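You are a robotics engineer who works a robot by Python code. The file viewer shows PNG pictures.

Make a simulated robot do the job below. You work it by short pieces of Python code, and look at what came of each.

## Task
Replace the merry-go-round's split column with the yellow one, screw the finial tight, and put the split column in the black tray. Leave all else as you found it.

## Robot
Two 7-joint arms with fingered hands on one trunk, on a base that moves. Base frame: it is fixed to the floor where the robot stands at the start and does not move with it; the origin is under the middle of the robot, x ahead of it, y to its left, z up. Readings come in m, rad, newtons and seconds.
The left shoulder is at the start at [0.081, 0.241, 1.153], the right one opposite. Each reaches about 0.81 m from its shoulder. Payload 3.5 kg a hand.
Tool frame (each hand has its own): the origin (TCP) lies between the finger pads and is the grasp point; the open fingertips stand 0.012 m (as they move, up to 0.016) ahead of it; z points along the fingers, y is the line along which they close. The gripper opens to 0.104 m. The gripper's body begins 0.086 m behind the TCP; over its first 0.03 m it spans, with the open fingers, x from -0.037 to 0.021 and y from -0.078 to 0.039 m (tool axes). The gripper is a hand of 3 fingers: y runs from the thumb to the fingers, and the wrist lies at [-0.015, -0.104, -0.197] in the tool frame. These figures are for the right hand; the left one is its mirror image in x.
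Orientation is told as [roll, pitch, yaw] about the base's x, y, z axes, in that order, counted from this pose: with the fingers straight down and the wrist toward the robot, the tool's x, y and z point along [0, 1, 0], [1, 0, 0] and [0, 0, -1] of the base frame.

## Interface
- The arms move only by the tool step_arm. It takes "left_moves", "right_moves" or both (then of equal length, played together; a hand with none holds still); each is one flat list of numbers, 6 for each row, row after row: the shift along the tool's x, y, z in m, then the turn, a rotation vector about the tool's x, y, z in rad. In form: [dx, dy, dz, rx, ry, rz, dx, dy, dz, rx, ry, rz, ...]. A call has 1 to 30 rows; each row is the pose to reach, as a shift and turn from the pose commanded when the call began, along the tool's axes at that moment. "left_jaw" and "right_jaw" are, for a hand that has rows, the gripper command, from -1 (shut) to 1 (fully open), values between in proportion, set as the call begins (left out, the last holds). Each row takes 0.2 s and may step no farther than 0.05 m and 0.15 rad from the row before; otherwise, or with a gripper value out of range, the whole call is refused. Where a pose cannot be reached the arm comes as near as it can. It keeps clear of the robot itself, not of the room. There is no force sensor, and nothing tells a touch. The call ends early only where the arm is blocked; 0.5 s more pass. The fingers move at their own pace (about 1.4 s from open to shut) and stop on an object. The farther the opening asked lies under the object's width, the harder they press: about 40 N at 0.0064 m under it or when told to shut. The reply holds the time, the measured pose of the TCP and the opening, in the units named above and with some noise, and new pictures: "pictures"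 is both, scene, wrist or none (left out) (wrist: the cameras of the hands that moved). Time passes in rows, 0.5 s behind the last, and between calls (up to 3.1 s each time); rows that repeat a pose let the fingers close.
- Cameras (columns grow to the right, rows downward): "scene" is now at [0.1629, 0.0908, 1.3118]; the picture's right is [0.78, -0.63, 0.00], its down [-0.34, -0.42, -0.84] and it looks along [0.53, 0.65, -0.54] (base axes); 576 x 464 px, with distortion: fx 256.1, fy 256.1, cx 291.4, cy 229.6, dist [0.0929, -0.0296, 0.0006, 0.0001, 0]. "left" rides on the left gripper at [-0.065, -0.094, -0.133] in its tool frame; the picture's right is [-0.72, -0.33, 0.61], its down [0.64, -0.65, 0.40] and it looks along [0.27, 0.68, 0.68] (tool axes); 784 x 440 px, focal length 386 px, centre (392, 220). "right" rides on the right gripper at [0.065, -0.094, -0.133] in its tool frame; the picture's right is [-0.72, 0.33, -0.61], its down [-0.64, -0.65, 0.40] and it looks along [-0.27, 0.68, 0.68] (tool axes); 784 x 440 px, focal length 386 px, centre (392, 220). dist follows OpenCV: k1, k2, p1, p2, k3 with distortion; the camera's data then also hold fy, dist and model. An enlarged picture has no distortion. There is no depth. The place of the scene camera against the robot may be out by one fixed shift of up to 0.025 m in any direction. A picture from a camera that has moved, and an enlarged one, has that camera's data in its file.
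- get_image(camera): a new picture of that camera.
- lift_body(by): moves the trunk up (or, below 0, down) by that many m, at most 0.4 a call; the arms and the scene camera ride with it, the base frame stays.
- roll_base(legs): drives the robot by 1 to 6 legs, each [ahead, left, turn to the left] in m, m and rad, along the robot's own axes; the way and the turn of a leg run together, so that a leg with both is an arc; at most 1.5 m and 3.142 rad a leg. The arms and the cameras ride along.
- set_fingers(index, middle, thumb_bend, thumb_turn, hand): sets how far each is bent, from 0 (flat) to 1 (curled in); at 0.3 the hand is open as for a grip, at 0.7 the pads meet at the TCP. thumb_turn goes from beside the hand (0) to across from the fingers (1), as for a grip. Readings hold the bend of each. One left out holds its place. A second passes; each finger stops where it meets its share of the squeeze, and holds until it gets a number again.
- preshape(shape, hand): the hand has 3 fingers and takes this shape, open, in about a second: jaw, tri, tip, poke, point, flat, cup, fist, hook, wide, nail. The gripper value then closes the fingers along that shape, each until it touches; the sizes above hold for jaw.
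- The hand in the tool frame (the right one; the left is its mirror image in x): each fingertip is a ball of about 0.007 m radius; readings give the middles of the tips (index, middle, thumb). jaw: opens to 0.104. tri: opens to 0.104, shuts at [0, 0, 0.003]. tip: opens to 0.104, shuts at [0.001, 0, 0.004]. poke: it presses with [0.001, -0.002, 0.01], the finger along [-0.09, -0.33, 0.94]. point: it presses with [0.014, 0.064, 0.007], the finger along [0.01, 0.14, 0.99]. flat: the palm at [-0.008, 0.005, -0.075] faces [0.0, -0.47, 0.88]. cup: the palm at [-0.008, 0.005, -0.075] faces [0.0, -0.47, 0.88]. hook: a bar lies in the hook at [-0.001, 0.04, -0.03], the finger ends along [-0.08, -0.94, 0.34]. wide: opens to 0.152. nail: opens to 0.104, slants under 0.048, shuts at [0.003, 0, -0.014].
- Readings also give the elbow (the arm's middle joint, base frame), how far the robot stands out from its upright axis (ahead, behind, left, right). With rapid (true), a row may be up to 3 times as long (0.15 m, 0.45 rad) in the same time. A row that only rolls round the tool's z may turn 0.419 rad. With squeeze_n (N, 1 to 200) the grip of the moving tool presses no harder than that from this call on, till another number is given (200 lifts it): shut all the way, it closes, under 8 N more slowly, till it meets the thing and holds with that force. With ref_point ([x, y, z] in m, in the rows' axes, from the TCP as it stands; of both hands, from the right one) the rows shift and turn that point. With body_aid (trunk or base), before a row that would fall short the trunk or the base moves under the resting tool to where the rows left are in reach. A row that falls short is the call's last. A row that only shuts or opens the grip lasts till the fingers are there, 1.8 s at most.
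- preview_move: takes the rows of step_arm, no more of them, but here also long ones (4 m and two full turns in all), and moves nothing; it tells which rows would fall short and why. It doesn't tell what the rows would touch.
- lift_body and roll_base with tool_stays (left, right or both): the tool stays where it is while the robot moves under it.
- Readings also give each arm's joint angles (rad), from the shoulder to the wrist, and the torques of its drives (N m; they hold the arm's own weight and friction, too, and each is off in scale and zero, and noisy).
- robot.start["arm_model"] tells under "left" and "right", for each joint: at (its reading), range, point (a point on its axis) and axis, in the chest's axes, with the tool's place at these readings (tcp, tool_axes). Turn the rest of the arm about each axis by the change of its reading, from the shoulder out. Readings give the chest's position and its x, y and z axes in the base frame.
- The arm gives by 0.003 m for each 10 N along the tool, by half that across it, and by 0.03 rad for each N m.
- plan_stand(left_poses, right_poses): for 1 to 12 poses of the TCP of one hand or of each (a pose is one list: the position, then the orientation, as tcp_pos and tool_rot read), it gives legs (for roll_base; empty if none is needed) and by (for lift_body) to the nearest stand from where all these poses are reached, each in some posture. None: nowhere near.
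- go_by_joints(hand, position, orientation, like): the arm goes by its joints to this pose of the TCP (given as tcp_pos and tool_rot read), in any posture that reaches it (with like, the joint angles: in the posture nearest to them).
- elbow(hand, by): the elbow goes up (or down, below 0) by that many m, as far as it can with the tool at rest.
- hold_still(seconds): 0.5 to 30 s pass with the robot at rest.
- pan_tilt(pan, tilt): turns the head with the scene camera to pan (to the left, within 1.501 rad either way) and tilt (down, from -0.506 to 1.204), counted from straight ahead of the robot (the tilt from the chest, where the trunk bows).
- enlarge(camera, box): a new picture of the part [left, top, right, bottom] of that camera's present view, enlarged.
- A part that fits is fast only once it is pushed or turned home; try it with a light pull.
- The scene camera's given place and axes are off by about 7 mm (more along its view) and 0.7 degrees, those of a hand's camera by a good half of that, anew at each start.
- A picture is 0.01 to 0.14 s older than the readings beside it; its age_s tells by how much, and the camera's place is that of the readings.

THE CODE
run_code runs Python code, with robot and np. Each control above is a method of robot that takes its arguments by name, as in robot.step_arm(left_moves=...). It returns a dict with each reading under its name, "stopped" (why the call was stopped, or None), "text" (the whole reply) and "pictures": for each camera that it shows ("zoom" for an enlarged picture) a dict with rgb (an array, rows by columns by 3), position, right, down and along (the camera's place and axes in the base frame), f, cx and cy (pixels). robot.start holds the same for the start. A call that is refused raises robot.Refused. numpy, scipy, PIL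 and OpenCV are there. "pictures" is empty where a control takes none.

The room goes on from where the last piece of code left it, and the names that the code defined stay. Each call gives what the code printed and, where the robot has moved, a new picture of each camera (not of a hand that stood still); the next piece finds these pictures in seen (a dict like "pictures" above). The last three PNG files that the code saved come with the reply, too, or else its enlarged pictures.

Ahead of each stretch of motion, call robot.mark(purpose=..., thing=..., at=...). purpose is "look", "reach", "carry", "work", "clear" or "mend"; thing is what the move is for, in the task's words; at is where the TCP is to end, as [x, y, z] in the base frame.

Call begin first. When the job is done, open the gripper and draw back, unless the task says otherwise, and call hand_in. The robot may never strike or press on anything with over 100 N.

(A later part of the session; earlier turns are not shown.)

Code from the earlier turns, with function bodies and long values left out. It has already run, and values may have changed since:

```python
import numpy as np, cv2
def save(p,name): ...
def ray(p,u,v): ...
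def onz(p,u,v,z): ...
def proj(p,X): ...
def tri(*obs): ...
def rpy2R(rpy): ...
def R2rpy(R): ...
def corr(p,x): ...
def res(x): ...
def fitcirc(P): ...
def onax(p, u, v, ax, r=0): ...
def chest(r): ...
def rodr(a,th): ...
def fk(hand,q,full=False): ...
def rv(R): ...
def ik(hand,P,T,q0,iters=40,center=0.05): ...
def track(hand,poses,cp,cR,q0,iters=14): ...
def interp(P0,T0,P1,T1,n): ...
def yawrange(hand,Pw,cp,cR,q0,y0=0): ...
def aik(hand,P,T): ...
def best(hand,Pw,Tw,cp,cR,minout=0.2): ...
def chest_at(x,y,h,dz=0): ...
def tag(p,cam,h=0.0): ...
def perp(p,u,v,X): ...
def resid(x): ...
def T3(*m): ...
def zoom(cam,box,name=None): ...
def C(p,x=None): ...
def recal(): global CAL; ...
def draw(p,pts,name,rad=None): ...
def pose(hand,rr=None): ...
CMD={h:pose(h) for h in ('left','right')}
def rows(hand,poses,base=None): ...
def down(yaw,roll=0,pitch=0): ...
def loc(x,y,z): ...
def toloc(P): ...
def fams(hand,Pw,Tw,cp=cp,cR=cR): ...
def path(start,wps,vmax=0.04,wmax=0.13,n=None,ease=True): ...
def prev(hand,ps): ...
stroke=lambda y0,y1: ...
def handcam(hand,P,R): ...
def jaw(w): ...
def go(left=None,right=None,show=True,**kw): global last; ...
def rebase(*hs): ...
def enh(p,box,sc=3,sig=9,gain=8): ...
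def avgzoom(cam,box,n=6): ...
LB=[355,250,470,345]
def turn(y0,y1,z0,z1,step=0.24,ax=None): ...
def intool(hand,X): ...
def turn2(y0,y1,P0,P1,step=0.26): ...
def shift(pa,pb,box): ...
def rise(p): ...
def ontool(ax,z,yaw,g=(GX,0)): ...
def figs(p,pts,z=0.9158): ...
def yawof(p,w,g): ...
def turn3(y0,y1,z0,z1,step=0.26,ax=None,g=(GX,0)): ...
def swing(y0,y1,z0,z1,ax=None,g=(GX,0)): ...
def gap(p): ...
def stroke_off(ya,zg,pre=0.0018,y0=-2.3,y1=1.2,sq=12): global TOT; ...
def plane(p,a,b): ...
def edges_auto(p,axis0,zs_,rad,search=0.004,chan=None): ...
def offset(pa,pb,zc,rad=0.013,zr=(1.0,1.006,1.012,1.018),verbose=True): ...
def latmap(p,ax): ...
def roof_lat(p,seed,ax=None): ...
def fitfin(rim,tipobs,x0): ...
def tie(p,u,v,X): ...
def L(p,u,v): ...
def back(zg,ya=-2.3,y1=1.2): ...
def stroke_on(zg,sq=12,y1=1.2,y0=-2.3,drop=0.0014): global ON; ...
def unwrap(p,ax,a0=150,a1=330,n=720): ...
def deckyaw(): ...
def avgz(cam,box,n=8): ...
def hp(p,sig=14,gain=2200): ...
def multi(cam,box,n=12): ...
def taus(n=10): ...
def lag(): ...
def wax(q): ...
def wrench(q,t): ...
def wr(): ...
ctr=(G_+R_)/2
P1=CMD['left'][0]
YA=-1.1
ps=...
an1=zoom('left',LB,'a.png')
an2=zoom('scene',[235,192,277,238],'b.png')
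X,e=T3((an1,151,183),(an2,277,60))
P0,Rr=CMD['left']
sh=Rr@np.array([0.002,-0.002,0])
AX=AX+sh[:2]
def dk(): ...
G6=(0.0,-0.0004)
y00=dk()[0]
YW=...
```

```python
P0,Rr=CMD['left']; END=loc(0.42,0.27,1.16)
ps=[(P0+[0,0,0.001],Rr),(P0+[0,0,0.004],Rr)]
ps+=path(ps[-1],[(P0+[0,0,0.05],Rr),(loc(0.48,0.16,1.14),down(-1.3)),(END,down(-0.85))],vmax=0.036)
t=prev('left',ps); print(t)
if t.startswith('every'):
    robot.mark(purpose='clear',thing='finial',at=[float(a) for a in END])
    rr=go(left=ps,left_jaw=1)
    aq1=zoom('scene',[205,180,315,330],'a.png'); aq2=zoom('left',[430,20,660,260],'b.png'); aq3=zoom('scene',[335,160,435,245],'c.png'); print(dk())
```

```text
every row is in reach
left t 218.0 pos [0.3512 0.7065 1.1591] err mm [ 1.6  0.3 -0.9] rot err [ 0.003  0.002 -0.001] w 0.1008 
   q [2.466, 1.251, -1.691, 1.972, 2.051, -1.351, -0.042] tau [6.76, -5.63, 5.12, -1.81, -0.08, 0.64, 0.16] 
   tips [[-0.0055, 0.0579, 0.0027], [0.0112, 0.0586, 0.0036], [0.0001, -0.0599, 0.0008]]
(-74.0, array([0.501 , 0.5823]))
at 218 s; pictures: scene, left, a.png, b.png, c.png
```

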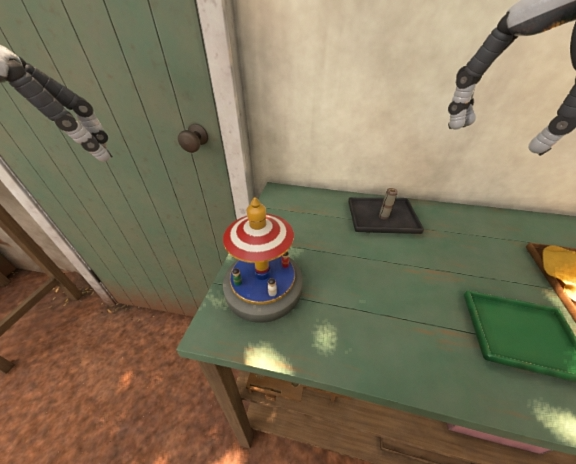

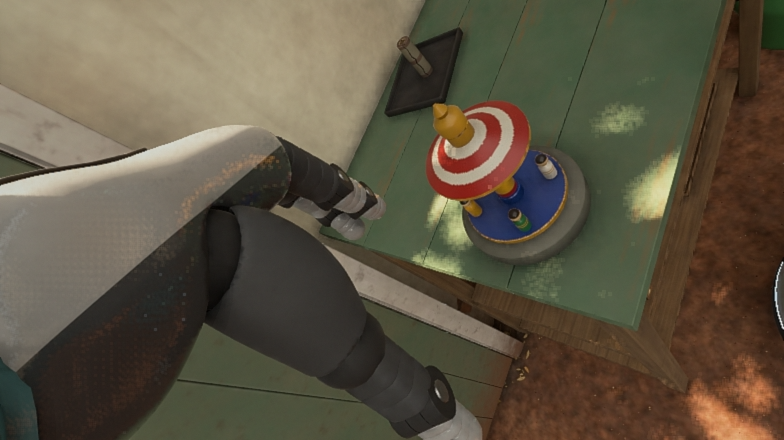

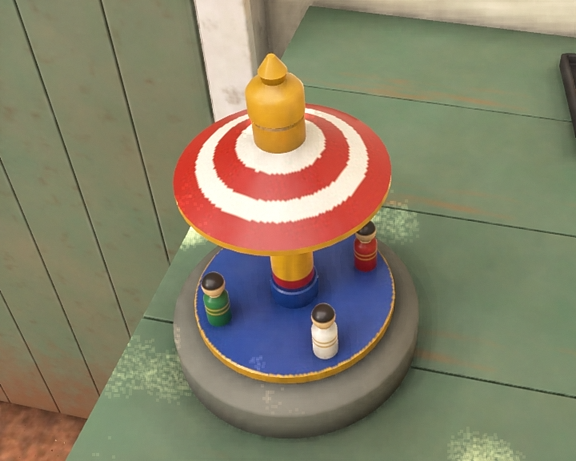

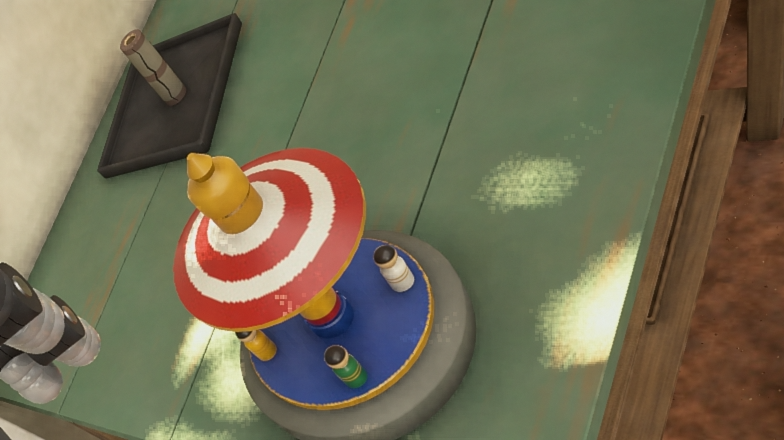

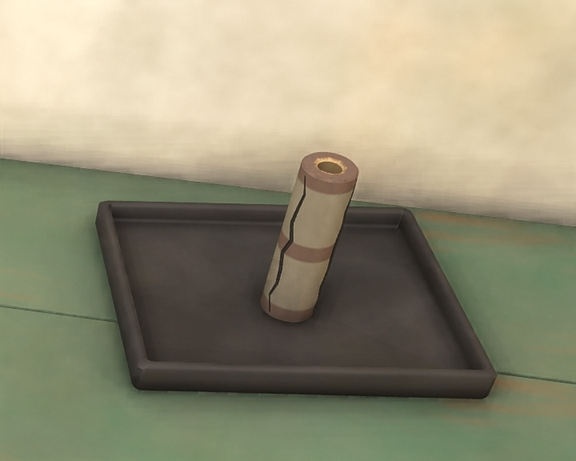

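Request:
hand_in()

```text
Handed in.
```

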